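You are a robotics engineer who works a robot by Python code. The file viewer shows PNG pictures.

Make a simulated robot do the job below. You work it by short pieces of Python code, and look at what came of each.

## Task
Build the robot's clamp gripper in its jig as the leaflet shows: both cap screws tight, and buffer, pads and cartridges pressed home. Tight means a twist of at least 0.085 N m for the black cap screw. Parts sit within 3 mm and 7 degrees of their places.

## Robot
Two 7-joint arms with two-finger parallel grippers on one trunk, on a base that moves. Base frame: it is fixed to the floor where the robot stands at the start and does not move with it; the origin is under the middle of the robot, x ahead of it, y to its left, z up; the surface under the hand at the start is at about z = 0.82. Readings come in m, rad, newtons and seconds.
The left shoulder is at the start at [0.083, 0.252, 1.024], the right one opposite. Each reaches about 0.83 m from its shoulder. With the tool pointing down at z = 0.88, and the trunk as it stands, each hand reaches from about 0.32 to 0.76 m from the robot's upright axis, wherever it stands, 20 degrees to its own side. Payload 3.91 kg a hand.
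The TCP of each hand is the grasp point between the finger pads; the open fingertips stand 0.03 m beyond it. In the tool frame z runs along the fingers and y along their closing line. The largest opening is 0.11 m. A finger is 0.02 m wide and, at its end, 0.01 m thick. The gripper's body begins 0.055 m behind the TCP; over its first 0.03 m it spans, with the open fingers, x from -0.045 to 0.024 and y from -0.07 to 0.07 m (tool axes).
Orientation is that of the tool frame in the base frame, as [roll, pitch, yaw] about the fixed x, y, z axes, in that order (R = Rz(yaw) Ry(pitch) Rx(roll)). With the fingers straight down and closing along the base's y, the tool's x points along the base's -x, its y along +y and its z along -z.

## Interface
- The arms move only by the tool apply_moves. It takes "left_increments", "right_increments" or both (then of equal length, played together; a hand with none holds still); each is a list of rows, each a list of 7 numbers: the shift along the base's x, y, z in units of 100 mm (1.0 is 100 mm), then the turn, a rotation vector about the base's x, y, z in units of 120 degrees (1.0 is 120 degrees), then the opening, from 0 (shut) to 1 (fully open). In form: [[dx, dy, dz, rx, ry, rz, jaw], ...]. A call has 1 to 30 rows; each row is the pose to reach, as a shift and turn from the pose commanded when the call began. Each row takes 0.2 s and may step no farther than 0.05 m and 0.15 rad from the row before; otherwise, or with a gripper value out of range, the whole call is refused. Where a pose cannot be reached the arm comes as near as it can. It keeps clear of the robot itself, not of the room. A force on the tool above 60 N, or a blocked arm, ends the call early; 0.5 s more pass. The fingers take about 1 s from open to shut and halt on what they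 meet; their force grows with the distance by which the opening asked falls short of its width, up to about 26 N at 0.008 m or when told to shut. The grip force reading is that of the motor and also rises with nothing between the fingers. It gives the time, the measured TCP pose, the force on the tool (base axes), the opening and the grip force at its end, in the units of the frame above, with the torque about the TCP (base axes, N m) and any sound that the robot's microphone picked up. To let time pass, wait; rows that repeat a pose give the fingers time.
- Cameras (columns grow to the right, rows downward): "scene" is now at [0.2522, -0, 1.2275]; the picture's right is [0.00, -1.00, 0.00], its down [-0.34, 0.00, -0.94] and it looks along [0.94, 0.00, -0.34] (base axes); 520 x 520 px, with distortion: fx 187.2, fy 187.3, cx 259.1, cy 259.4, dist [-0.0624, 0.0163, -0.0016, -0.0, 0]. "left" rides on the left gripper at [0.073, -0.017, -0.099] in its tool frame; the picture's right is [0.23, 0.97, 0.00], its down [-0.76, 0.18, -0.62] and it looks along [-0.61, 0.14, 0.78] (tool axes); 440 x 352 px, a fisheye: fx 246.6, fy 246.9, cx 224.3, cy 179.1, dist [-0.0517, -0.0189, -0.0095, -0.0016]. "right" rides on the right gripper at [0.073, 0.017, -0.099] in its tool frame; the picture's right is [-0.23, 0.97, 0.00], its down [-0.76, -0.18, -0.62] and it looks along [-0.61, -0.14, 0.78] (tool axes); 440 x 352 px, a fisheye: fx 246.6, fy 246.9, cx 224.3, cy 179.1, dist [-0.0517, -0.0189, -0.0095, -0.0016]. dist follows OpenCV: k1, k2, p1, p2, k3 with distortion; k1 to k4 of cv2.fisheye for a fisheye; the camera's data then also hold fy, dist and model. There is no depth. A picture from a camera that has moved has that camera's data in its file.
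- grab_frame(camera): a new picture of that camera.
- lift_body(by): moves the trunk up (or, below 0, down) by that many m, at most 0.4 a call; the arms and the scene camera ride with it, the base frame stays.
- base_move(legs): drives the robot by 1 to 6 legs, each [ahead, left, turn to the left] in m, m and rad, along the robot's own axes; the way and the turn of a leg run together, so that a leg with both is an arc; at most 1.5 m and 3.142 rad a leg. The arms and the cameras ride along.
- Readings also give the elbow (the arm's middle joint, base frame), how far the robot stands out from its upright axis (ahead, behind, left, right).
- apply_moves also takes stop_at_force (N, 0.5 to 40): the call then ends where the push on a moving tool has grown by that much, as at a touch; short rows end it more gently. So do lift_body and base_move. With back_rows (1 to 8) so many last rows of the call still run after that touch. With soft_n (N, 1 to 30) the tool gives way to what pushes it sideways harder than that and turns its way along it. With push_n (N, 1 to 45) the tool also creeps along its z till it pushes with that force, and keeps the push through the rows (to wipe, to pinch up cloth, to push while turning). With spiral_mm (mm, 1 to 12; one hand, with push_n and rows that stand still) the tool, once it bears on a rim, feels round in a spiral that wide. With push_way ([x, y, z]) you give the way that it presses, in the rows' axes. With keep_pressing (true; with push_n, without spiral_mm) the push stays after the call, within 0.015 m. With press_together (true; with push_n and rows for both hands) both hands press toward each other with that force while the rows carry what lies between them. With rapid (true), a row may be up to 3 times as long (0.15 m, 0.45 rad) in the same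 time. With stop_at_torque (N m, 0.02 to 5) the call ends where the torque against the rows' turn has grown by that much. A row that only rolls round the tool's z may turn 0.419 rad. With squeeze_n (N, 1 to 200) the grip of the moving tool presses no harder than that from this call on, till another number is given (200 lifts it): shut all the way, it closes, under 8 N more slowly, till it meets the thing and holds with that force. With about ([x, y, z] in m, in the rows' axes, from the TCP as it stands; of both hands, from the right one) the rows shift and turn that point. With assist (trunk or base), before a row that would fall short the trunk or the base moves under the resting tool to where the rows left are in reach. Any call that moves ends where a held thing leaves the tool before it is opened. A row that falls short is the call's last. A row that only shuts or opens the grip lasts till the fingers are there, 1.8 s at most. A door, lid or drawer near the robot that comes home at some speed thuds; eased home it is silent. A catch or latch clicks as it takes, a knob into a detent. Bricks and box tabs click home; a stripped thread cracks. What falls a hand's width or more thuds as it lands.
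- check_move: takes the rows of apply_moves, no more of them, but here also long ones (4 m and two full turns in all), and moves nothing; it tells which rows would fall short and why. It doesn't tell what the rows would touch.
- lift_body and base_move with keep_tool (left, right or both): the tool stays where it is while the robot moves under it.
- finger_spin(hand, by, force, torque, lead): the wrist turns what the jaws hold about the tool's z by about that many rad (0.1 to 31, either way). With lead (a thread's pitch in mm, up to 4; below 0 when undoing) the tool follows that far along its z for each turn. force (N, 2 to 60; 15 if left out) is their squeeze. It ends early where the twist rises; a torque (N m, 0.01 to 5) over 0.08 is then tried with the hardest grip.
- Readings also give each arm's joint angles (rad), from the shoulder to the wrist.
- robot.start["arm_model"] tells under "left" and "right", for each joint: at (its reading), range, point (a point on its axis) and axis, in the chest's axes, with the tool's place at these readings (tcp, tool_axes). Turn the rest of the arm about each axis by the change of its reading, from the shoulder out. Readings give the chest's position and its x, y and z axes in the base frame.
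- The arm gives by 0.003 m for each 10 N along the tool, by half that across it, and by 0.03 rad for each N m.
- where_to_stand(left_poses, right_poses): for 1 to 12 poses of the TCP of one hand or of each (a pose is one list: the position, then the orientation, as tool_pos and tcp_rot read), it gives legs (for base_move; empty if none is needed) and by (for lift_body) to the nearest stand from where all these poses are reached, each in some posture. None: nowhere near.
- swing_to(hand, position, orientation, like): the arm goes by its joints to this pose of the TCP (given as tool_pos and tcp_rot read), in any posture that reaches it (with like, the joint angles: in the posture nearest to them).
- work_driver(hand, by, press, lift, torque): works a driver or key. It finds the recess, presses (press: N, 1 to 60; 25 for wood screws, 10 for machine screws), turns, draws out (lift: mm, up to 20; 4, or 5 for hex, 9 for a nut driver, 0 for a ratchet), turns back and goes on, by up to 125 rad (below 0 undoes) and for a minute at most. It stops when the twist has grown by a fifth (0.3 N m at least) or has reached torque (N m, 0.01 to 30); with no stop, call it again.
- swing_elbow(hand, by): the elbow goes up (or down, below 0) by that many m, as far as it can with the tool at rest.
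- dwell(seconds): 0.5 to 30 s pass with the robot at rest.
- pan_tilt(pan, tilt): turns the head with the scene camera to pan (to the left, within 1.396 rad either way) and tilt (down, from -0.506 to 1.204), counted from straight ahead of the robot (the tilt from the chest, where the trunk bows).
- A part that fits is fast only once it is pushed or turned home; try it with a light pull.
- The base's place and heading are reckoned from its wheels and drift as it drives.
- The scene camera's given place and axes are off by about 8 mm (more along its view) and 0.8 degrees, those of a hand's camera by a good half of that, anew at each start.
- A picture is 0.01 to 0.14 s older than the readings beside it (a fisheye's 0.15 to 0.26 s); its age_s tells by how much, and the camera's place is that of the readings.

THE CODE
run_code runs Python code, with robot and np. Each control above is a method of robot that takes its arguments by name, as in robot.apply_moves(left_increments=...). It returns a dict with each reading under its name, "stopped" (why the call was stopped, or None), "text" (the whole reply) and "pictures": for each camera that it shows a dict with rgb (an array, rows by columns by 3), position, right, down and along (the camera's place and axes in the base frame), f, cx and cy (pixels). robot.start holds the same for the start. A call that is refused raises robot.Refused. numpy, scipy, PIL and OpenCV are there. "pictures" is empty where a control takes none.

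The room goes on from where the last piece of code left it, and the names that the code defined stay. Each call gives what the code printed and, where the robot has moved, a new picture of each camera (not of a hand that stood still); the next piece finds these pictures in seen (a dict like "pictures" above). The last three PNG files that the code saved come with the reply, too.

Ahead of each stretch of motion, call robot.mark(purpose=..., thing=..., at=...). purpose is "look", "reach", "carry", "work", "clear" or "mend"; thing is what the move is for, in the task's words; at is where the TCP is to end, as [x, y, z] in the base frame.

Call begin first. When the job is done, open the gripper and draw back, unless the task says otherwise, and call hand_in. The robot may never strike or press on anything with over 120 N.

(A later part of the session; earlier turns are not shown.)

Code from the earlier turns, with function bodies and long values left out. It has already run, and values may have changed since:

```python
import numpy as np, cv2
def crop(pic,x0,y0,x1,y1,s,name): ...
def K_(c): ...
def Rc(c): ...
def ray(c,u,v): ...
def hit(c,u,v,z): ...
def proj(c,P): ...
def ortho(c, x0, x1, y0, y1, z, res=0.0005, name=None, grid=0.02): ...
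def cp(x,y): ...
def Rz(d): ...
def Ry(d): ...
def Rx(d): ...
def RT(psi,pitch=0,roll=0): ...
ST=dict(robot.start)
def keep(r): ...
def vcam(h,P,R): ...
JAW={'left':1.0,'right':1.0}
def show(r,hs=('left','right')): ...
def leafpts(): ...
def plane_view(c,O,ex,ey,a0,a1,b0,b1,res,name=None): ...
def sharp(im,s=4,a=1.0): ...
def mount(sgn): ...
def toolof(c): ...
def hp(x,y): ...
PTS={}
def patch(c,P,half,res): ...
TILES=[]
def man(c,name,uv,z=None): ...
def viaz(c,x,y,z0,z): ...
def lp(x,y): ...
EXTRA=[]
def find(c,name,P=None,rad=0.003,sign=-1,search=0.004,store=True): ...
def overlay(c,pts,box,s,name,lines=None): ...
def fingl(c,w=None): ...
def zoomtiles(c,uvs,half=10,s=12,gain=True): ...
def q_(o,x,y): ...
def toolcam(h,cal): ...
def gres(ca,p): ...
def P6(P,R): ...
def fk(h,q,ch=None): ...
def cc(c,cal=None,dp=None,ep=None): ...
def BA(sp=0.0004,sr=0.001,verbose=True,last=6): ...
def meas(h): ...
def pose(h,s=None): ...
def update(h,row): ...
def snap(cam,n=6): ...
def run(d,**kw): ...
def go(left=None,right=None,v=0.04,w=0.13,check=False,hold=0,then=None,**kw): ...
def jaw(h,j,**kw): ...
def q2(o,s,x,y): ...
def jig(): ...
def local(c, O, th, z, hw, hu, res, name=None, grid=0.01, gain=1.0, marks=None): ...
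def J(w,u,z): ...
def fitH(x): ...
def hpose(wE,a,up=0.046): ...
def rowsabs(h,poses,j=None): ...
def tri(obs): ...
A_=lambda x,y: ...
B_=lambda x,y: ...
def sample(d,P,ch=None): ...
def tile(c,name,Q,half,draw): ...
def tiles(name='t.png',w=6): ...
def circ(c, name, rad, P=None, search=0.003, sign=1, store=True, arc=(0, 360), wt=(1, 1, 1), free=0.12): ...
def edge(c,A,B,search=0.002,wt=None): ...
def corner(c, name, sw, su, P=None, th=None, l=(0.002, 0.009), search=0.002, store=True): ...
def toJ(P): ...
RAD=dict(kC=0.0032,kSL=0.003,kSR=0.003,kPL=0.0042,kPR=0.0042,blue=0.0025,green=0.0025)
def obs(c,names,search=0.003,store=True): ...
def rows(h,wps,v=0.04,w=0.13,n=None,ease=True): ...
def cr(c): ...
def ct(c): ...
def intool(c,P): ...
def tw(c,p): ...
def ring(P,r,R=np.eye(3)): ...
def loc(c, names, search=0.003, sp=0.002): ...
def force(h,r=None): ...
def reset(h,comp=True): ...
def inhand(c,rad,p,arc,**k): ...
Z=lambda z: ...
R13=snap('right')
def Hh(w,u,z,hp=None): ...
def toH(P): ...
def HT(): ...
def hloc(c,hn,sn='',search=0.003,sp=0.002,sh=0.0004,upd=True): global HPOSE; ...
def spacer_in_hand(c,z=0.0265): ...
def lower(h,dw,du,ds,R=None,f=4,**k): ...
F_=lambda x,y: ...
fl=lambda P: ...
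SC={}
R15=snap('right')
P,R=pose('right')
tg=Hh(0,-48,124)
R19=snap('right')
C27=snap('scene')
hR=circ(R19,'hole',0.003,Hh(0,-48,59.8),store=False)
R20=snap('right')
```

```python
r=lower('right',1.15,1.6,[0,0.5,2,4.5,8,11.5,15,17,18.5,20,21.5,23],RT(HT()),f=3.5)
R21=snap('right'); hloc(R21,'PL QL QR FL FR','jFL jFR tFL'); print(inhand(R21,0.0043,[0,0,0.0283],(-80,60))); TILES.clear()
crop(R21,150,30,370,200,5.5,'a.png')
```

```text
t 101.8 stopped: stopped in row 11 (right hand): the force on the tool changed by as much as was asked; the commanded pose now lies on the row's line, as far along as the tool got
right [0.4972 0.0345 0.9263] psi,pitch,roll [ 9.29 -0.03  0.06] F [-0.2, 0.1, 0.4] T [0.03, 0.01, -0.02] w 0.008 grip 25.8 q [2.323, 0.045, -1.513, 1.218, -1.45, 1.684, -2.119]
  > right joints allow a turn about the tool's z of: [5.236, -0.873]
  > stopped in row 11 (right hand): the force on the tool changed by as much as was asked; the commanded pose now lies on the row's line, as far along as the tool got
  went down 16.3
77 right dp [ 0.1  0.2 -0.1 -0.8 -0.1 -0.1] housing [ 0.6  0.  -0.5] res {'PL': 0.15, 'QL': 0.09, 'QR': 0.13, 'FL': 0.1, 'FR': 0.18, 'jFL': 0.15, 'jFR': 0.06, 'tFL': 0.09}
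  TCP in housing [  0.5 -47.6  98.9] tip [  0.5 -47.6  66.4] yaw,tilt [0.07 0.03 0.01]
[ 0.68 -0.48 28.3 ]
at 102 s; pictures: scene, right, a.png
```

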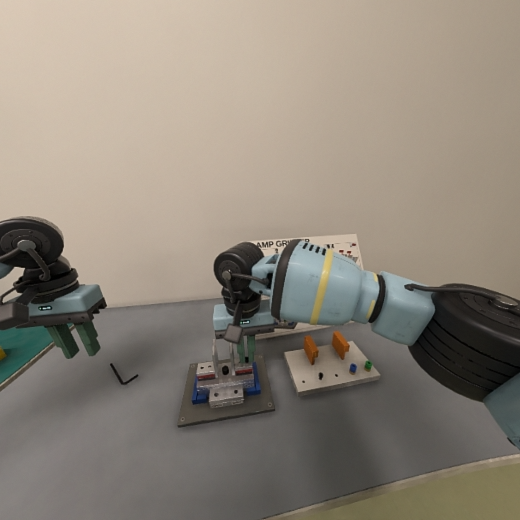

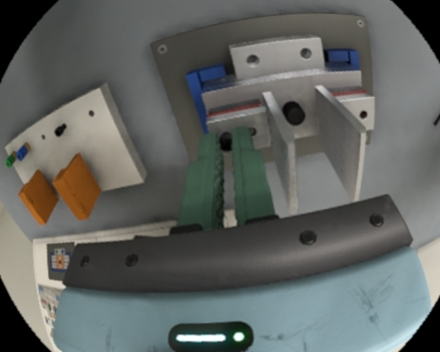

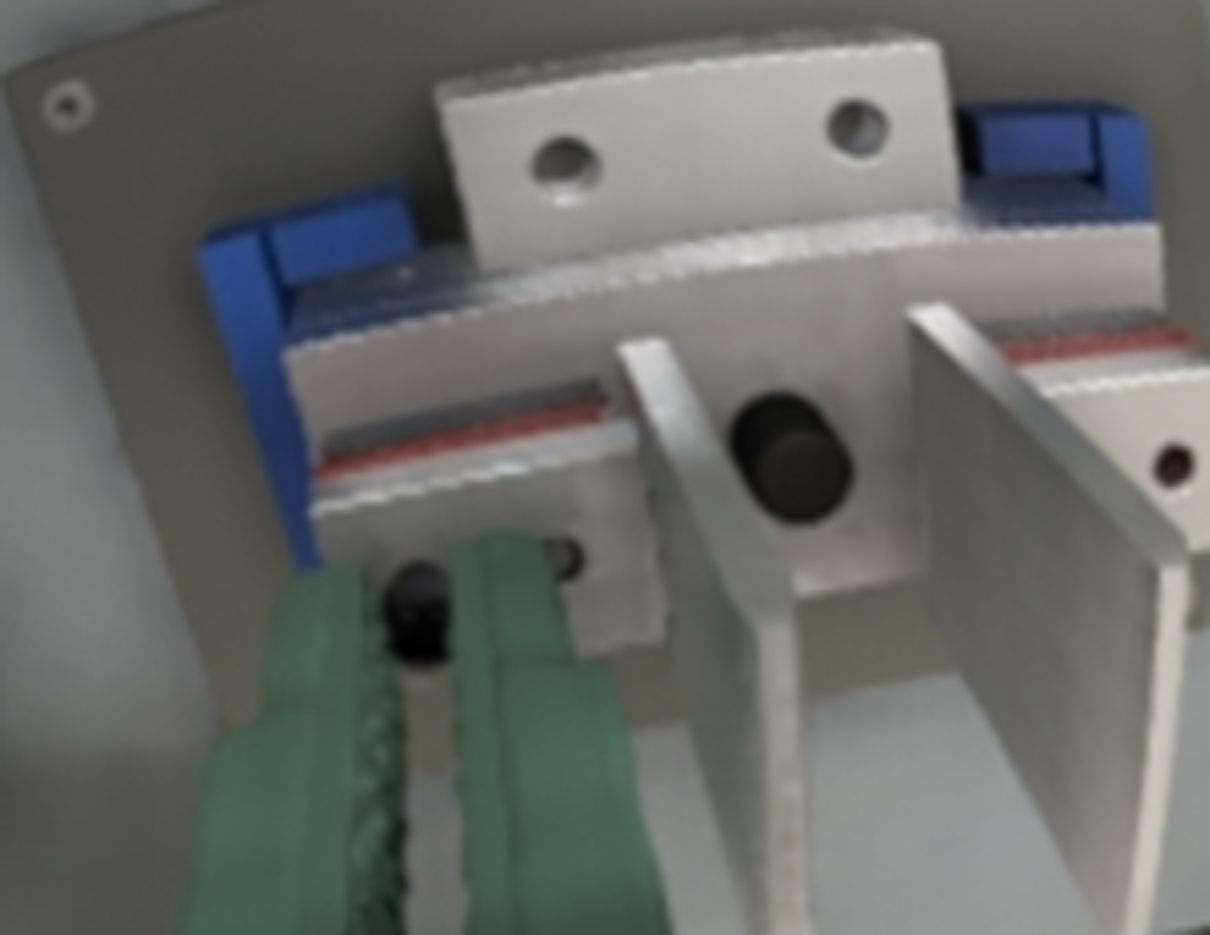

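```python
P,R=pose('right'); g=P+Rz(HT())@[-0.0004,0,-0.002]
robot.mark(purpose='work',thing='cap screw',at=(g-[0,0,0.004]).tolist())
r=run({'right':rowsabs('right',[(g,RT(HT()))])})
def spin(by,**k):
    r=keep(robot.finger_spin(hand='right',by=by,**k)); reset('right'); JAW['right']=ST['right_gripper_width']/0.11; show(r,['right']); return r
r=spin(6.3,force=20,torque=0.12,lead=0.8)
def screwcheck(u,hn='PL QL QR FL FR',sn='jFL jFR tFL'):
    c=snap('right'); hloc(c,hn,sn)
    for z in(65,67,69): print(z,toH(circ(c,'top',0.0043,Hh(0,u,z),store=False,arc=(-80,90),free=0.02)).round(2))
    TILES.clear(); crop(c,150,30,370,200,5.5,'a.png'); return c
print(r['text'])
```

```text
right read-aim mm [ 0.4 -0.1  1. ] [1.4 0.2 1.9] deg [-0.02  0.12 -0.37]
t 102.3 stopped: None
right [0.4968 0.0344 0.9243] psi,pitch,roll [ 9.22 -0.    0.  ] F [-2.5, -0.3, 4.6] T [-0.05, 0.05, 0.0] w 0.008 grip 26.2 q [2.321, 0.044, -1.513, 1.215, -1.45, 1.684, -2.115]
  > right joints allow a turn about the tool's z of: [5.236, -0.873]
t 114.4 stopped: None
right [0.4968 0.0348 0.9242] psi,pitch,roll [-171.84   -0.28    0.16] F [0.3, 0.4, 0.6] T [0.01, 0.03, 0.02] w 0.0155 grip 0.1 q [2.325, 0.047, -1.52, 1.225, -1.45, 1.679, 1.045]
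  > left_mean force: [0.08, 0.09, -0.01]
  > right_mean force: [0.16, -0.35, -1.13]
  > fingers rolled: 6.301
  > strokes: 3
time: 114.4
left_tool_pos: [0.4501, 0.3397, 0.9883]
left_tcp_rot: [-3.135, -0.002, -2.988]
left_contact_force: [0.4, -0.3, 0.7]
left_mean force: [0.08, 0.09, -0.01]
left_wrist_torque: [-0.05, -0.02, -0.01]
left_gripper_width: 0.0285
left_finger_force: 0.0
left_joint angles: [2.445, 1.011, -1.475, 1.73, -1.363, 1.868, -2.231]
left_elbow: [0.2184, 0.5214, 1.0819]
right_tool_pos: [0.4964, 0.035, 0.9246]
right_tcp_rot: [3.139, -0.005, 0.142]
right_contact_force: [0.3, 0.4, 0.6]
right_mean force: [0.16, -0.35, -1.13]
right_wrist_torque: [0.01, 0.03, 0.02]
right_gripper_width: 0.0155
right_finger_force: 0.1
right_joint angles: [2.325, 0.047, -1.52, 1.225, -1.45, 1.679, 1.045]
right_elbow: [0.3539, -0.2341, 1.0793]
trunk travel left (down, up): [-0.286, 0.228]
robot x, y, heading: [-0.0582, -0.0014, -0.003]
stands out: [0.656, 0.317, 0.588, 0.313]
chest position: [0.0087, 0.0008, 1.0365]
chest axes: [[0.8258, 0.0007, -0.564], [-0.0009, 1.0, 0.0], [0.564, 0.0005, 0.8258]]
head pan, tilt: [0.0, 0.351]
fingers rolled: 6.301
strokes: 3
at 114 s; pictures: scene, right
```

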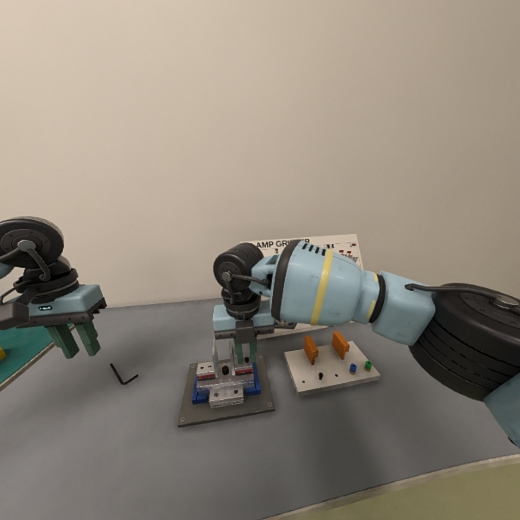

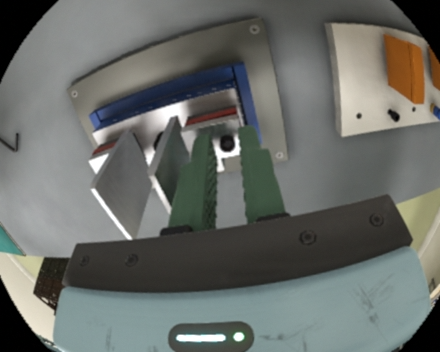

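```python
R22=snap('right'); C28=snap('scene')
obs(R22,'jBL jBR jFR tFL tBL'); BA(sp=0.001,sr=0.002,verbose=('j',),last=2); JO,JT=jig(); print(JO,JT)
hloc(R22,'BL BR','jBL jBR jFR tFL tBL')
for z in(65,67,69): print(z,toH(circ(R22,'top',0.0043,Hh(0,-48,z),store=False,arc=(100,275),free=0.02)).round(2))
for z in(60,62,64): print(z,toH(circ(R22,'under',0.0043,Hh(0,-48,z),store=False,arc=(-80,95),free=0.02)).round(2))
tiles(); crop(R22,130,50,300,200,7,'a.png')
local(R22,Hh(0,-40,0),HT(),0.8274+0.06,0.03,0.03,0.00006,'b.png',grid=0.005);
```

```text
78 right {'jBL': [-1.1, 0.1], 'jBR': [-0.8, 1.5], 'jFR': [0.5, 1.4], 'tFL': [0.5, 2.1], 'tBL': [-0.2, 2.0]}
left [-3.   3.2  3.9 -6.3  5.5 -0.8  1.9  1.6 -0.7] +- [0.2 0.8 1.1 2.3 2.3 0.9 1.5 1.8 2. ]
right [-2.1 -0.8 -0.6 -1.4  3.1  4.6  0.1  1.9  0.3] +- [0.2 0.8 1.1 2.2 2.3 0.9 1.3 2.  1.9]
scene [ 1.  -4.4  2.2 -1.3 -9.9 18.7 -0.1 -1.4  0.2] +- [1.1 1.5 1.5 3.4 2.  1.8 2.1 1.4 2.2]
{0: array([0.9, 1.4, 1.1]), 1: array([1.5, 0.2, 1.3]), 2: array([0., 0., 0.])}
jFL [0.4145 0.1565 0.8278] [0.4 0.5 1.4]
jFR [ 0.4422 -0.013   0.8277] [0.4 0.4 1.4]
jBL [0.5348 0.176  0.8278] [0.5 0.5 1.4]
jBR [0.5625 0.0065 0.8279] [0.5 0.4 1.4]
jgT [0.0096 0.0555 0.0303] [0.1 0.3 1.3]
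jgS1 [ 0.0234  0.0452 -0.0629] [0.4 0.4 1.3]
jgS2 [ 0.0234  0.0248 -0.0629] [0.4 0.2 1.3]
70 right [ 0.1 -0.2  0.4 -0.4  0.3 -1.3] {'jFR': 0.15, 'jBR': 0.12, 'tFL': 0.01, 'tFR': 0.12, 'blue': 0.13, 'green': 0.06}
78 right [ 0.7 -0.8  1.5 -0.6  0.1 -0.4] {'jBL': 0.14, 'jBR': 0.11, 'jFR': 0.11, 'tFL': 0.13, 'tBL': 0.2}
cost 67.87537952153477
[0.48849439 0.08151344 0.82781285] 9.28015111682867
78 right dp [ 0.8 -0.9  1.6 -0.1  0.1 -0.7] housing [ 0.7 -0.2  2.2] res {'BL': 0.16, 'BR': 0.06, 'jBL': 0.13, 'jBR': 0.11, 'jFR': 0.08, 'tFL': 0.11, 'tBL': 0.29}
  TCP in housing [  0.5 -48.2  98.4] tip [  0.7 -48.3  65.9] yaw,tilt [178.71   0.27   0.16]
65 [ -2.45 -47.34  65.  ]
67 [ -1.21 -47.61  67.  ]
69 [  0.03 -47.88  69.  ]
60 [ -1.5  -47.56  60.  ]
62 [ -0.48 -47.8   62.  ]
64 [  0.53 -48.04  64.  ]
at 114 s; pictures: t.png, a.png, b.png
```

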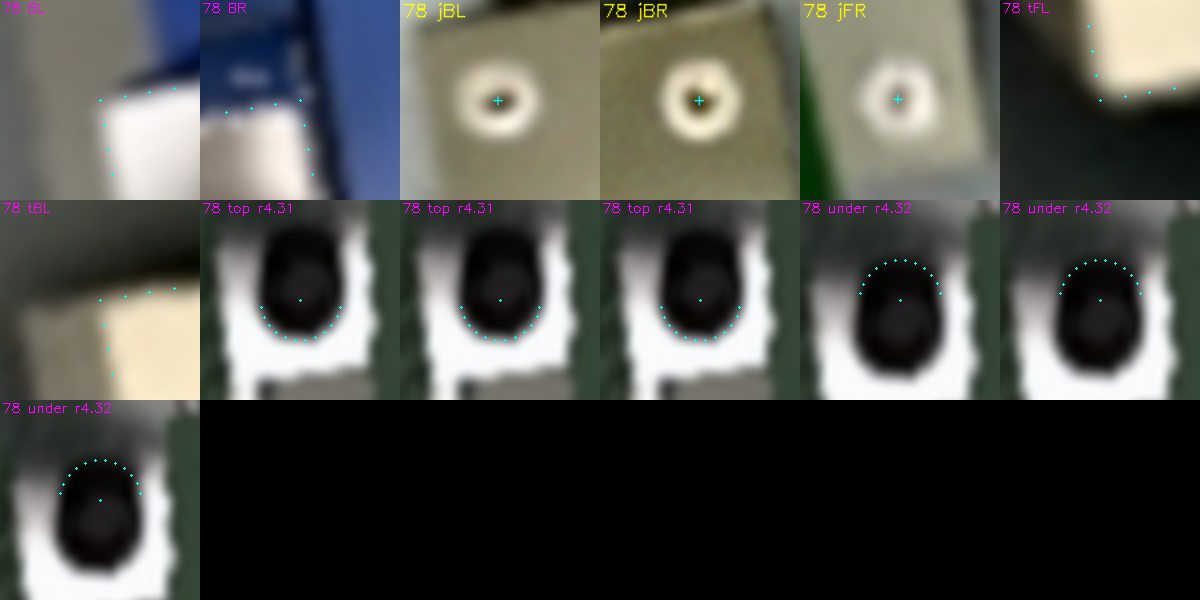

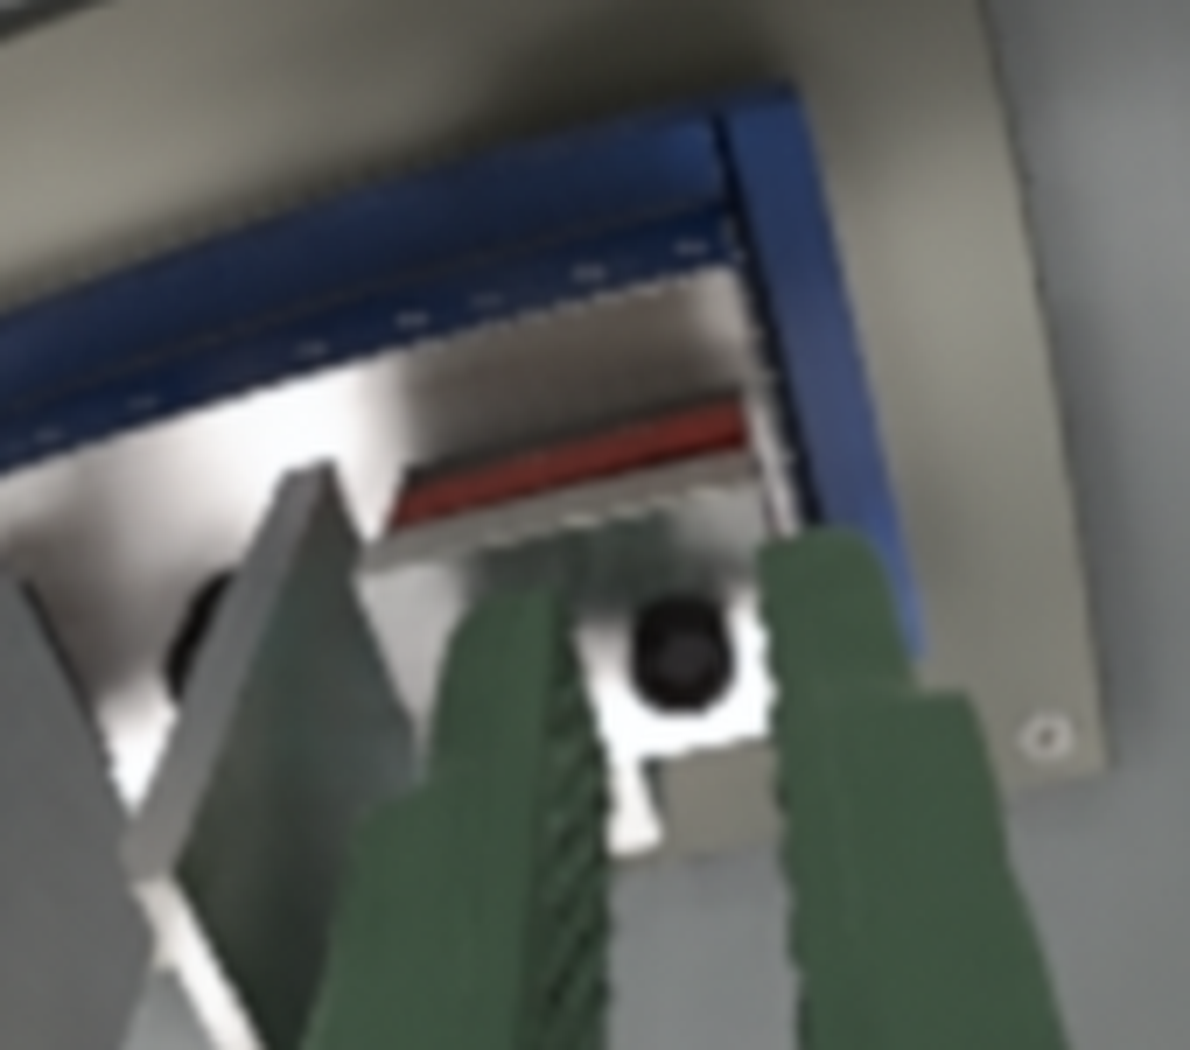

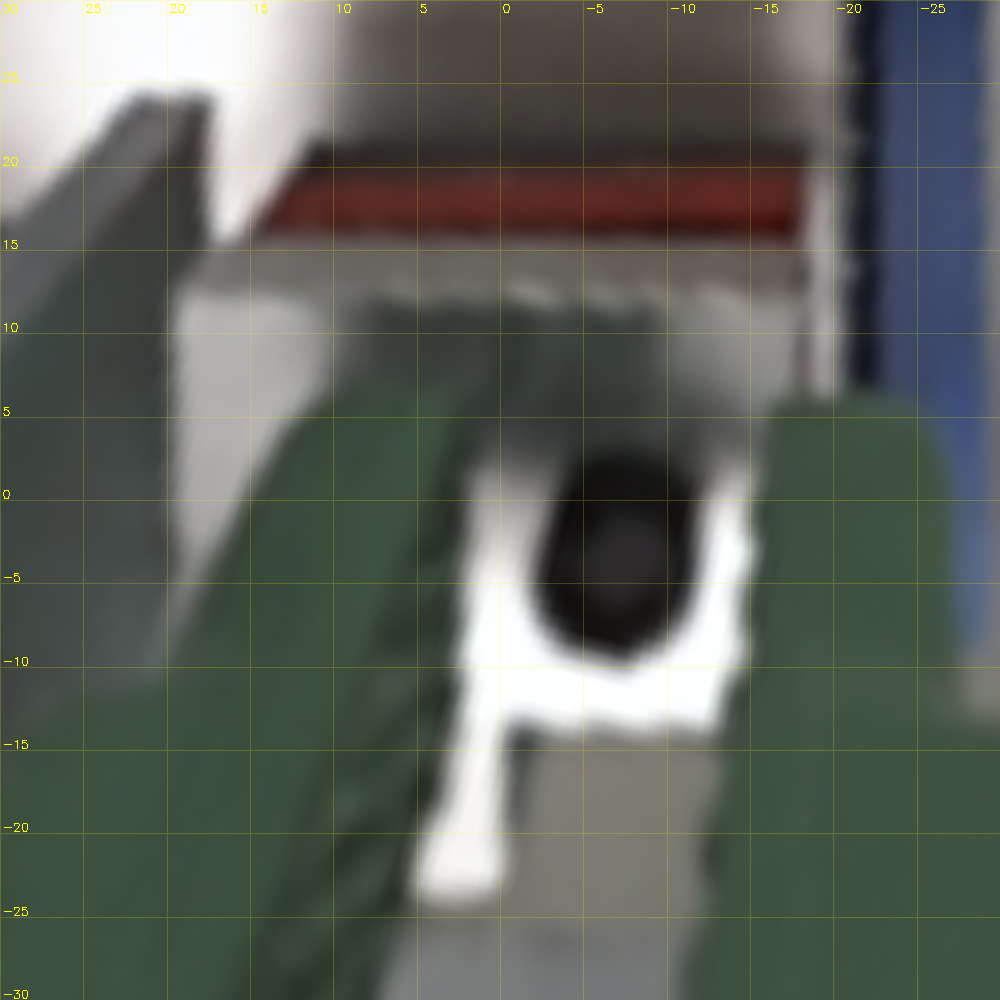

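```python
P,R=pose('right'); g=P+Rz(HT())@[-0.0005,0,-0.0012]
r=run({'right':rowsabs('right',[(g,None)])})
print(fk('right',ST['right_joint angles'],(np.array([0.0087,0,1.036]),np.array(ST['chest axes']).T))[0])
r=spin(12.6,force=20,torque=0.12,lead=0.8)
def back_check(u):
    c=snap('right'); hloc(c,'BL BR','jBL jBR jFR tFL tBL' if u<0 else 'jBL jBR jFL')
    print([(z,toH(circ(c,'top',0.0043,Hh(0,u,z),store=False,arc=(100,275),free=0.02)).round(2)) for z in(65,67,69)])
    print('in hand',inhand(c,0.0043,[0,0,0.0283],(100,275)),'fk',fk('right',ST['right_joint angles'],(np.array([0.0087,0,1.036]),np.array(ST['chest axes']).T))[0])
    local(c,Hh(0,np.sign(u)*40,0),HT(),0.8274+0.06,0.03,0.03,0.00007,'b.png',grid=0.005); TILES.clear(); return c
R23=back_check(-48)
```

```text
right read-aim mm [ 1.3 -0.   1.5] [ 0.6 -1.7  0.5] deg [-0.04  0.06  0.12]
t 115.0 stopped: None
right [0.4967 0.0343 0.9234] psi,pitch,roll [-171.79   -0.25    0.17] F [-1.3, -0.2, 0.5] T [-0.03, 0.01, -0.02] w 0.0155 grip 0.2 q [2.323, 0.049, -1.522, 1.229, -1.45, 1.676, 1.045]
  > right joints allow a turn about the tool's z of: [1.92, -4.014]
[0.49675275 0.03379174 0.9225686 ]
t 143.6 stopped: None
right [0.4967 0.0342 0.9218] psi,pitch,roll [-174.22    0.56    0.41] F [-1.3, -0.5, 0.2] T [0.01, -0.01, 0.01] w 0.0155 grip 0.0 q [2.253, 0.037, -1.421, 1.216, -1.539, 1.754, 1.089]
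  > left_mean force: [-0.26, -0.04, 0.14]
  > right_mean force: [0.13, 0.13, 0.02]
  > fingers rolled: 12.601
  > strokes: 6
80 right dp [ 0.4 -0.8 -0.4  0.   0.  -2.4] housing [ 0.6 -0.5  2.9] res {'BL': 0.26, 'BR': 0.07, 'jBL': 0.23, 'jBR': 0.05, 'jFR': 0.11, 'tFL': 0.08, 'tBL': 0.44}
  TCP in housing [  0.  -48.2  93.9] tip [ -0.3 -48.4  61.4] yaw,tilt [176.2   -0.56   0.41]
[(65, array([ -1.44, -47.7 ,  65.  ])), (67, array([ -0.16, -48.02,  67.  ])), (69, array([  1.11, -48.34,  69.  ]))]
in hand [-0.78 -0.5  28.3 ] fk [0.49649113 0.0336583  0.92014984]
at 144 s; pictures: scene, right, b.png
```

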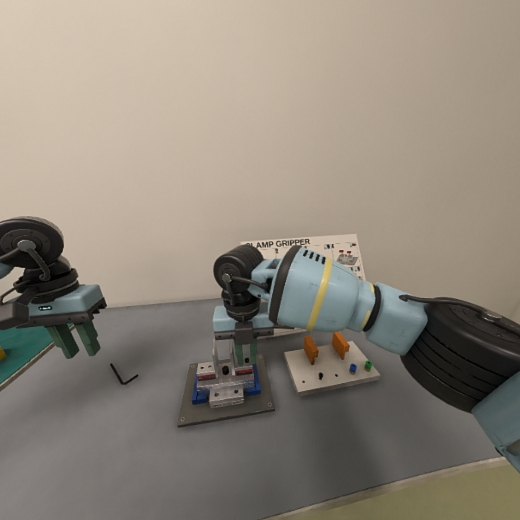

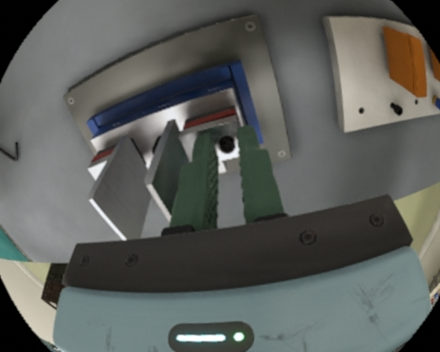

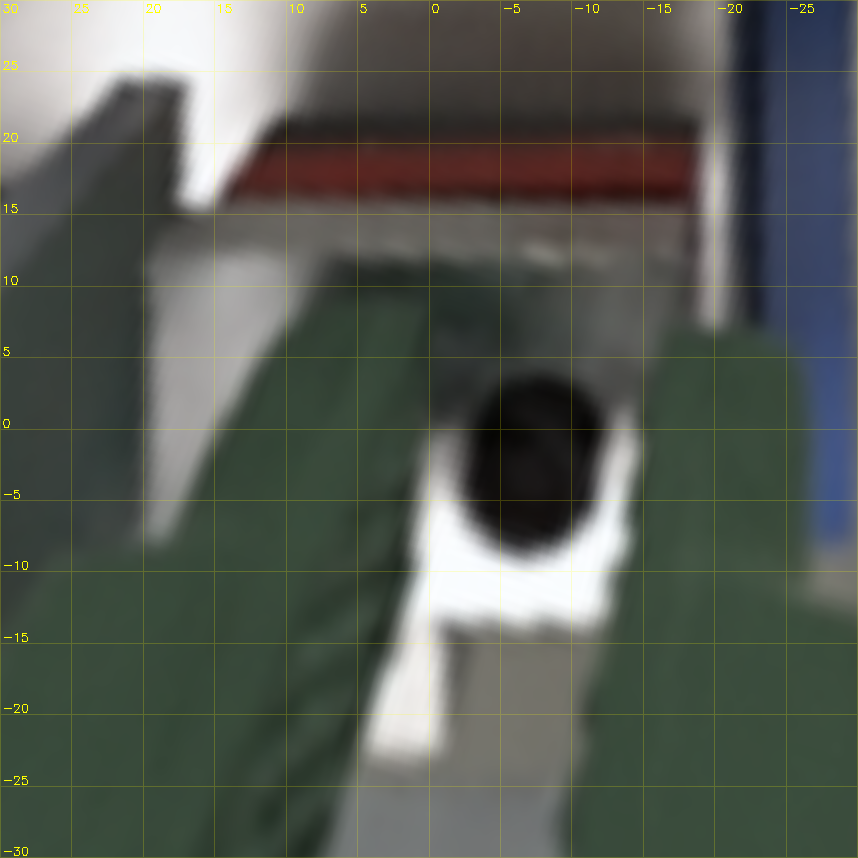

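```python
P,R=pose('right'); g=P+Rz(HT())@[-0.0001,0,0.0012]
r=run({'right':rowsabs('right',[(g,RT(-174.2,0.15,0.1))])})
r=spin(18,force=20,torque=0.12,lead=0.8)
R24=snap('right'); print(r['text'])
```

```text
right read-aim mm [-0.6 -0.5 -0.9] [-1.7  0.5 -0.2] deg [-0.31 -0.12 -0.02]
t 144.0 stopped: None
right [0.4961 0.0342 0.9227] psi,pitch,roll [-174.21    0.11    0.25] F [0.4, 0.0, 1.3] T [-0.01, 0.0, -0.03] w 0.0155 grip 0.0 q [2.257, 0.038, -1.421, 1.225, -1.545, 1.751, 1.094]
  > right joints allow a turn about the tool's z of: [1.92, -4.014]
t 165.0 stopped: the twist at the wrist rose to the torque asked for
right [0.4957 0.0345 0.922 ] psi,pitch,roll [-128.03    0.62   -0.04] F [0.2, 0.2, -0.3] T [0.01, -0.02, 0.03] w 0.0149 grip 0.0 q [2.241, 0.035, -1.398, 1.218, -1.562, 1.77, 0.284]
  > left_mean force: [0.12, -0.37, 0.12]
  > right_mean force: [-0.04, 0.14, 0.37]
  > fingers rolled: 6.51
  > strokes: 5
  > stopped: the twist at the wrist rose to the torque asked for
time: 165.0
left_tool_pos: [0.4501, 0.3396, 0.9884]
left_tcp_rot: [-3.135, -0.002, -2.988]
left_contact_force: [0.8, -0.4, 0.5]
left_mean force: [0.12, -0.37, 0.12]
left_wrist_torque: [0.02, 0.01, 0.02]
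left_gripper_width: 0.0285
left_finger_force: 0.1
left_joint angles: [2.445, 1.011, -1.475, 1.73, -1.363, 1.868, -2.231]
left_elbow: [0.2184, 0.5214, 1.0819]
right_tool_pos: [0.4952, 0.0344, 0.9226]
right_tcp_rot: [-3.14, 0.01, 0.908]
right_contact_force: [0.2, 0.2, -0.3]
right_mean force: [-0.04, 0.14, 0.37]
right_wrist_torque: [0.01, -0.02, 0.03]
right_gripper_width: 0.0149
right_finger_force: 0.0
right_joint angles: [2.241, 0.035, -1.398, 1.218, -1.562, 1.77, 0.284]
right_elbow: [0.3604, -0.231, 1.0539]
trunk travel left (down, up): [-0.286, 0.228]
robot x, y, heading: [-0.0582, -0.0014, -0.003]
stands out: [0.639, 0.317, 0.588, 0.312]
chest position: [0.0087, 0.0007, 1.0365]
chest axes: [[0.8258, 0.0007, -0.564], [-0.0009, 1.0, 0.0], [0.564, 0.0005, 0.8258]]
head pan, tilt: [0.0, 0.351]
fingers rolled: 6.51
strokes: 5
stopped: the twist at the wrist rose to the torque asked for
at 165 s; pictures: scene, right
```

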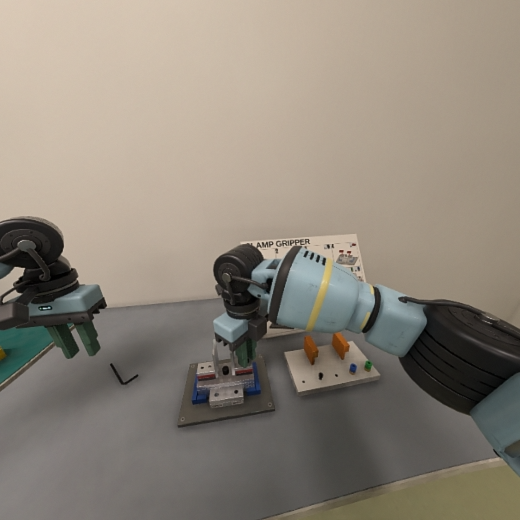

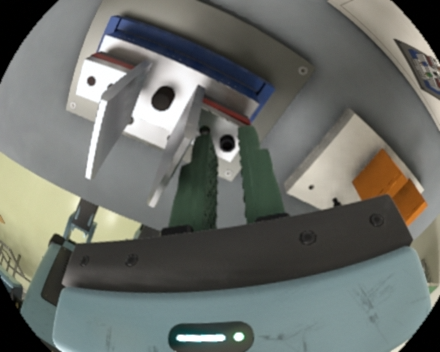

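```python
hloc(R24,'BL','jFL jBR jFR tFL tBL',sh=0.0008)
print([(z,toH(circ(R24,'top',0.0043,Hh(0,-48,z),store=False,arc=(140,315),free=0.02)).round(2)) for z in(65,66,67)])
print([(z,toH(circ(R24,'und',0.0043,Hh(0,-48,z),store=False,arc=(-40,135),free=0.02)).round(2)) for z in(60,61)])
tiles(); local(R24,Hh(0,-40,0),HT(),0.8274+0.06,0.03,0.03,0.00007,'b.png',grid=0.005); crop(R24,60,0,320,220,4.5,'a.png')
```

```text
81 right dp [ 1.4 -0.8  0.3  0.6 -0.5 -0. ] housing [ 0.5 -0.9  2.5] res {'BL': 0.03, 'jFL': 0.13, 'jBR': 0.02, 'jFR': 0.42, 'tFL': 0.09, 'tBL': 0.13}
  TCP in housing [  0.2 -47.6  94.8] tip [ -0.  -47.8  62.3] yaw,tilt [-137.45   -0.57   -0.04]
[(65, array([ -0.91, -48.04,  65.  ])), (66, array([ -0.35, -47.7 ,  66.  ])), (67, array([  0.2 , -47.36,  67.  ]))]
[(60, array([ -0.17, -47.5 ,  60.  ])), (61, array([  0.29, -47.23,  61.  ]))]
at 165 s; pictures: t.png, b.png, a.png
```

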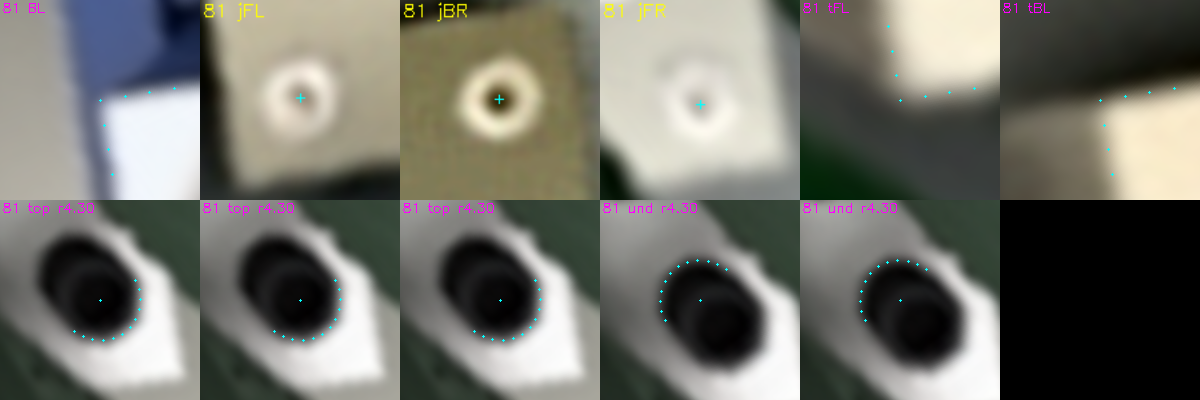

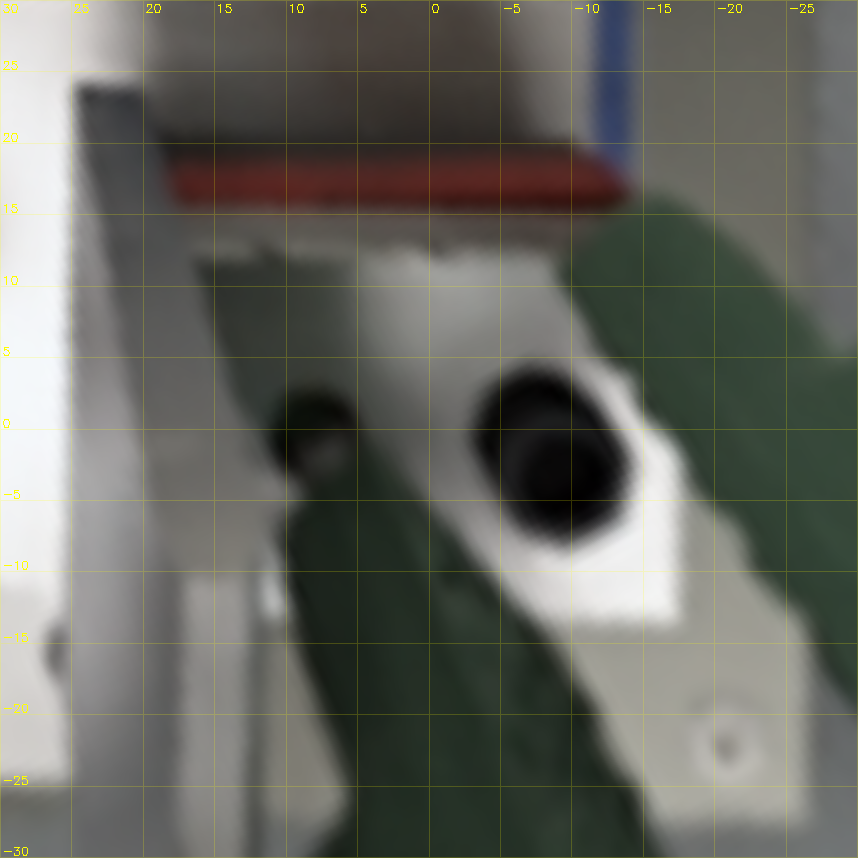

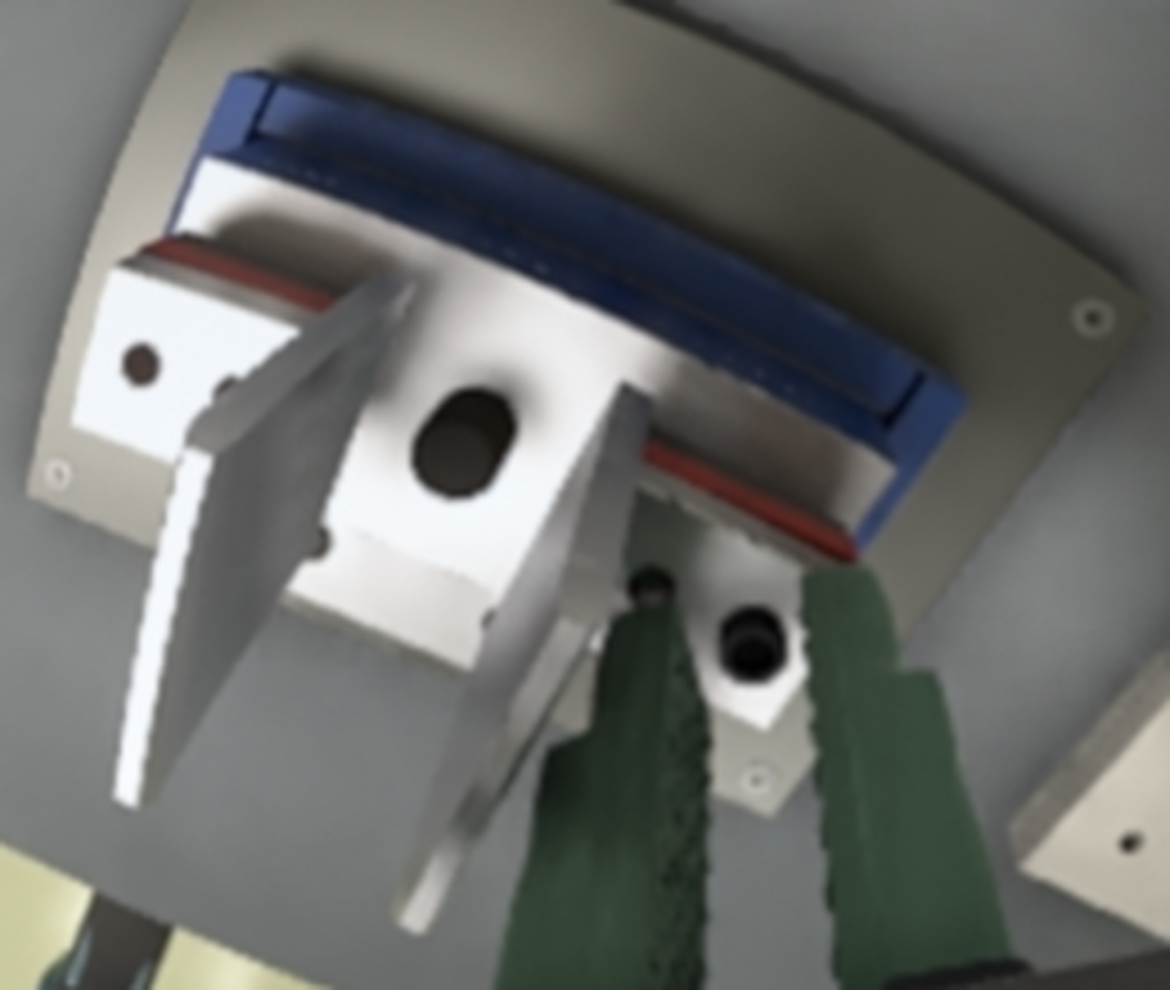

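```python
def final_twist(dz):
    P,R=pose('right'); g=P+[0,0,dz]
    r=run({'right':rowsabs('right',[(g,None,JAW['right']),(g,None,0.0)]+[(g,Rz(-a)@R,0.0) for a in(3,7,11)])})
    T=[r['right_wrist_torque'][2]]
    for i in range(2):
        P,R=pose('right'); r=run({'right':rowsabs('right',[(P,Rz(-3)@R,0.0)])}); T.append(r['right_wrist_torque'][2])
    print('twist',T)
final_twist(-0.0007)
```

```text
right read-aim mm [1.4 0.8 2.2] [1.1 0.1 0.4] deg [-0.1   0.17  0.42]
t 166.5 stopped: None
right [0.4963 0.0347 0.9219] psi,pitch,roll [-138.84    0.71   -0.05] F [-2.5, 1.3, -0.1] T [0.0, 0.06, 0.09] w 0.0079 grip 25.4 q [2.241, 0.031, -1.398, 1.208, -1.559, 1.772, 0.464]
  > right joints allow a turn about the tool's z of: [2.443, -3.316]
   right read-aim mm [ 0.1 -0.6 -0.8] [ 0.3 -0.4 -0.2] deg [ 0.08 -0.06  0.22]
t 167.0 stopped: None
right [0.4964 0.0346 0.9218] psi,pitch,roll [-141.77    0.68   -0.06] F [-0.3, 2.3, 1.9] T [0.08, -0.01, 0.13] w 0.008 grip 25.9 q [2.239, 0.035, -1.396, 1.215, -1.559, 1.77, 0.52]
  > right joints allow a turn about the tool's z of: [2.443, -3.491]
   right read-aim mm [0.  0.5 0.2] [ 0.  -0.5 -0.1] deg [ 0.16 -0.14  0.19]
t 167.5 stopped: None
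right [0.4964 0.0346 0.9218] psi,pitch,roll [-144.77    0.68   -0.06] F [-0.6, 2.6, 1.9] T [0.01, -0.03, 0.06] w 0.0084 grip 25.8 q [2.239, 0.038, -1.395, 1.22, -1.56, 1.766, 0.572]
  > right joints allow a turn about the tool's z of: [2.443, -3.491]
twist [0.09, 0.13, 0.06]
at 167 s; pictures: scene, right
```

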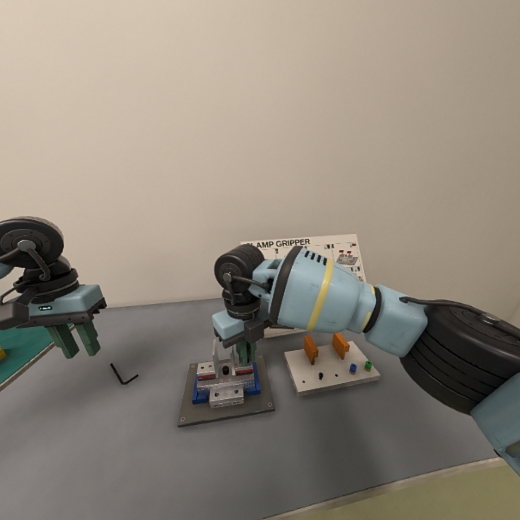

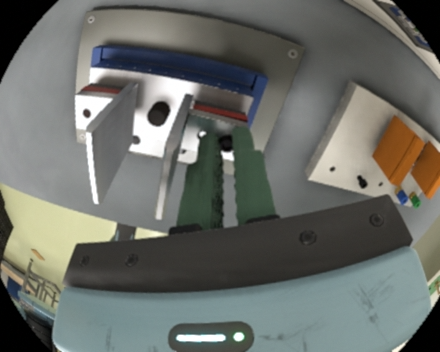

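```python
P,R=pose('right')
robot.mark(purpose='clear',thing='cap screw',at=(P+[0,0,0.015]).tolist())
r=jaw('right',0.13)
SC['s2']=J(-0.0301,-0.2101,0.8483)
robot.mark(purpose='reach',thing='cap screw',at=(SC['s2']+[0,0,0.028]).tolist())
r=go(right=[(P+[0,-0.001,0.015],None,0.14,1.2),(SC['s2']+[0,0.015,0.085],RT(JT-95),0.18),(SC['s2']+[0,0,0.042],RT(JT-90),0.18,2)],hold=1)
R25=snap('right'); crop(R25,110,0,350,200,5,'a.png')
for n in 'jFR jBR tFL tBL tFR blue green'.split(): print(n,proj(cc(R25),PTS[n]))
```

```text
right read-aim mm [-0.7 -1.  -1.3] [ 1.2 -1.8 -0.1] deg [ 0.17 -0.21 -0.49]
t 168.4 stopped: None
right [0.4964 0.0342 0.9216] psi,pitch,roll [-144.9     0.6    -0.07] F [0.2, -0.3, -0.3] T [0.05, 0.0, -0.01] w 0.0146 grip 0.1 q [2.238, 0.042, -1.396, 1.225, -1.56, 1.765, 0.585]
  > left_mean force: [0.01, -0.18, -0.03]
  > right_mean force: [-0.38, 1.54, 1.23]
  > right joints allow a turn about the tool's z of: [2.443, -3.491]
   right read-aim mm [-0.6  0.8 -1.2] [-0.9  0.1  0.2] deg [ 0.1  -0.04 -0.29]
t 171.4 stopped: None
right [ 0.4924 -0.1305  0.8901] psi,pitch,roll [-80.84  -0.04   0.02] F [0.3, -0.2, 0.3] T [0.02, 0.02, -0.03] w 0.0204 grip 0.0 q [2.185, 0.515, -1.422, 1.62, -1.552, 1.723, -0.621]
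  > right joints allow a turn about the tool's z of: [3.665, -2.269]
jFR [[137.56916554 -19.95863643]]
jBR [[314.97817858 -43.69197394]]
tFL [[174.42206928  51.71448245]]
tBL [[339.77521133  27.18144053]]
tFR [[238.39003826 246.67858733]]
blue [[249.59882905 222.41536023]]
green [[256.07887034 248.946025  ]]
at 171 s; pictures: scene, right, a.png
```

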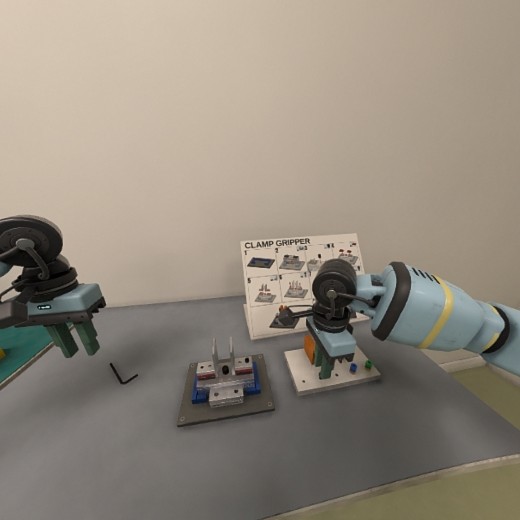

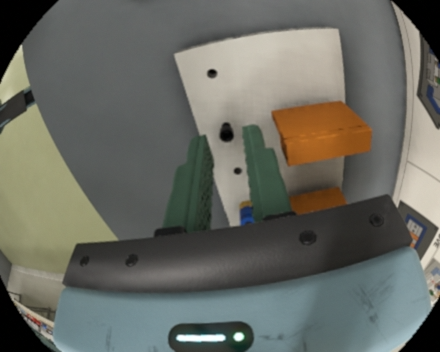

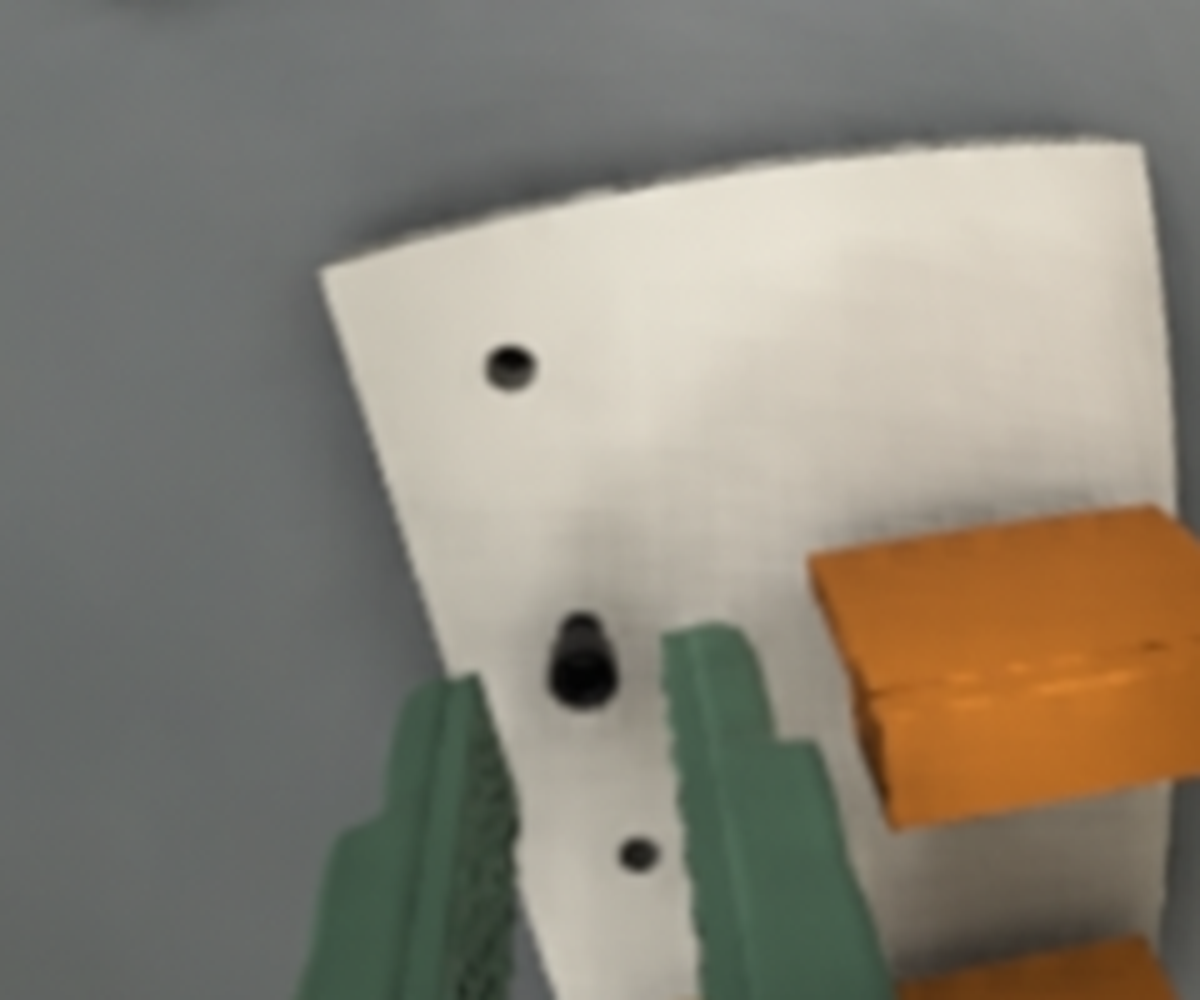

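```python
zt_=PTS['tFL'][2]
PTS['oS1']=J(-0.0301,-0.1701,zt_); PTS['oB']=J(-0.0301,-0.2501,zt_); RAD.update(oS1=0.003,oB=0.003)
obs(R13,'oB'); obs(R15,'oB'); obs(R19,'oS1'); obs(R22,'oS1'); obs(R25,'tFL tBL oS1 oB')
EXTRA.append(lambda ca,p:[(p[a][2]-p['tFL'][2])/0.0002 for a in('oS1','oB')])
BA(sp=0.001,sr=0.002,verbose=('t','o'),last=2); JO,JT=jig(); print(JO,JT)
o=intool(R25,circ(R25,'top',0.0043,SC['s2'],store=False,arc=(-170,5),free=0.03)); print(o,intool(R25,circ(R25,'foot',0.0028,SC['s2']*[1,1,0]+[0,0,PTS['tFL'][2]],store=False,arc=(20,175),free=0.03)))
tiles()
```

```text
44 right {'oB': [0.3, 0.1]}
67 right {'oB': [0.2, 0.2]}
73 right {'oS1': [0.2, -0.2]}
78 right {'oS1': [0.0, 0.4]}
82 right {'tFL': [-1.2, -1.0], 'tBL': [-1.7, -0.8], 'oS1': [-1.1, -0.6], 'oB': [-1.2, -0.3]}
left [-3.   3.2  3.7 -6.4  5.5 -0.7  2.1  1.7 -0.8] +- [0.2 0.8 1.1 2.2 2.3 0.9 1.5 1.9 2. ]
right [-2.1 -0.8 -0.8 -1.2  3.2  4.8  0.2  2.  -0. ] +- [0.2 0.8 1.1 2.1 2.3 0.9 1.3 2.  1.8]
scene [ 1.1 -4.5  2.  -1.3 -9.9 18.9 -0.2 -1.4  0.1] +- [1.1 1.5 1.5 3.4 2.  1.8 2.1 1.4 2.2]
{0: array([0.9, 1.3, 1. ]), 1: array([1.5, 0.1, 1.1]), 2: array([0., 0., 0.])}
tFL [ 0.463  -0.0745  0.8335] [0.4 0.4 1.4]
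tFR [ 0.4953 -0.2723  0.8335] [0.5 0.7 1.4]
tBL [ 0.572  -0.0567  0.8335] [0.5 0.4 1.4]
tBR [ 0.6015 -0.2529  0.8373] [1.9 1.3 2.6]
oS1 [ 0.4861 -0.091   0.8335] [0.4 0.4 1.4]
oB [ 0.499  -0.1701  0.8335] [0.5 0.5 1.4]
78 right [ 0.5 -1.   1.4 -0.7  0.3 -0.4] {'jBL': 0.15, 'jBR': 0.08, 'jFR': 0.09, 'tFL': 0.09, 'tBL': 0.26, 'oS1': 0.12}
82 right [ 0.8  0.8  0.6  0.4 -0.6  0.1] {'tFL': 0.06, 'tBL': 0.07, 'oS1': 0.09, 'oB': 0.11}
cost 69.72248932733979
[0.48831633 0.08137562 0.82789979] 9.267092539228226
[-0.0006528  -0.00069087  0.04235369] [-0.00044828 -0.00084746  0.05712695]
at 171 s; pictures: t.png
```

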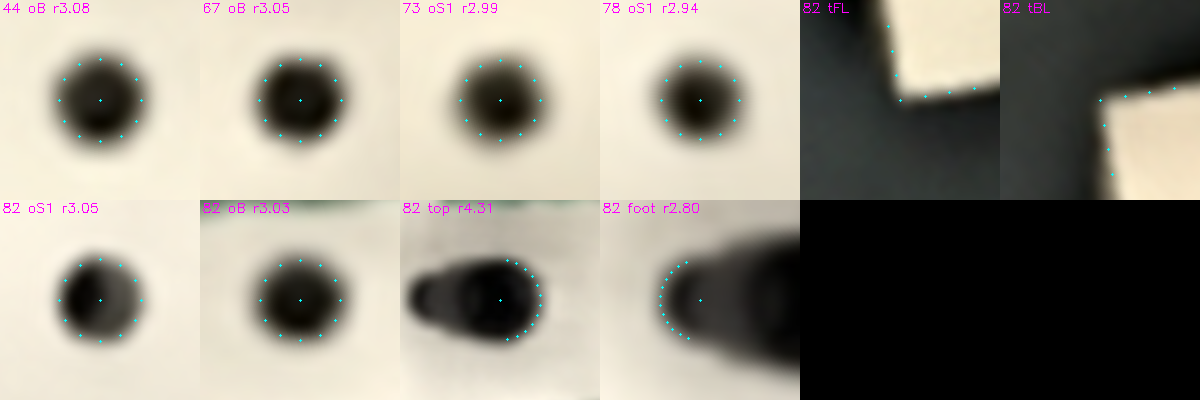

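```python
P,R=pose('right'); g=P+R@[-0.00055,-0.0003,o[2]-0.0279]
r=run({'right':rowsabs('right',[(P+(g-P)*0.55,None,0.17),(P+(g-P)*0.95,None,0.15),(g,None,0.13),(g,None,0.0)])})
R26=snap('right'); print(inhand(R26,0.0043,[0,0,0.0283],(-170,-30)))
assert 0.007<ST['right_gripper_width']<0.009
P,R=pose('right'); tg=Hh(0.4,48,120)
robot.mark(purpose='carry',thing='cap screw',at=Hh(0,48,98).tolist())
r=go(right=[(P+[0,0,0.022],None,None,2.2),(Hh(-48,-150,125),None,None),(Hh(-62,-10,138),None,None),(Hh(-52,42,137),None,None),(Hh(-8,50,133),RT(HT()-90),None,1.5),(tg,RT(HT()-90),None,1.3)],hold=1)
R27=snap('right'); C29=snap('scene'); crop(R27,130,20,340,200,5.5,'a.png')
```

```text
right read-aim mm [-0.9 -0.2  0.3] [-1.4 -0.4 -0. ] deg [ 0.1   0.   -0.16]
t 172.9 stopped: None
right [ 0.4918 -0.1312  0.8757] psi,pitch,roll [-80.89  -0.07   0.03] F [0.1, 0.5, 0.4] T [-0.01, 0.0, 0.03] w 0.009 grip 26.1 q [2.161, 0.522, -1.433, 1.634, -1.573, 1.702, -0.618]
  > right joints allow a turn about the tool's z of: [3.665, -2.269]
[ 0.24 -0.52 28.3 ]
Traceback (most recent call last):
  File "code80", line 5, in <module>
    assert 0.007<ST['right_gripper_width']<0.009
           ^^^^^^^^^^^^^^^^^^^^^^^^^^^^^^^^^^^^^
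AssertionError
at 173 s; pictures: scene, right
```

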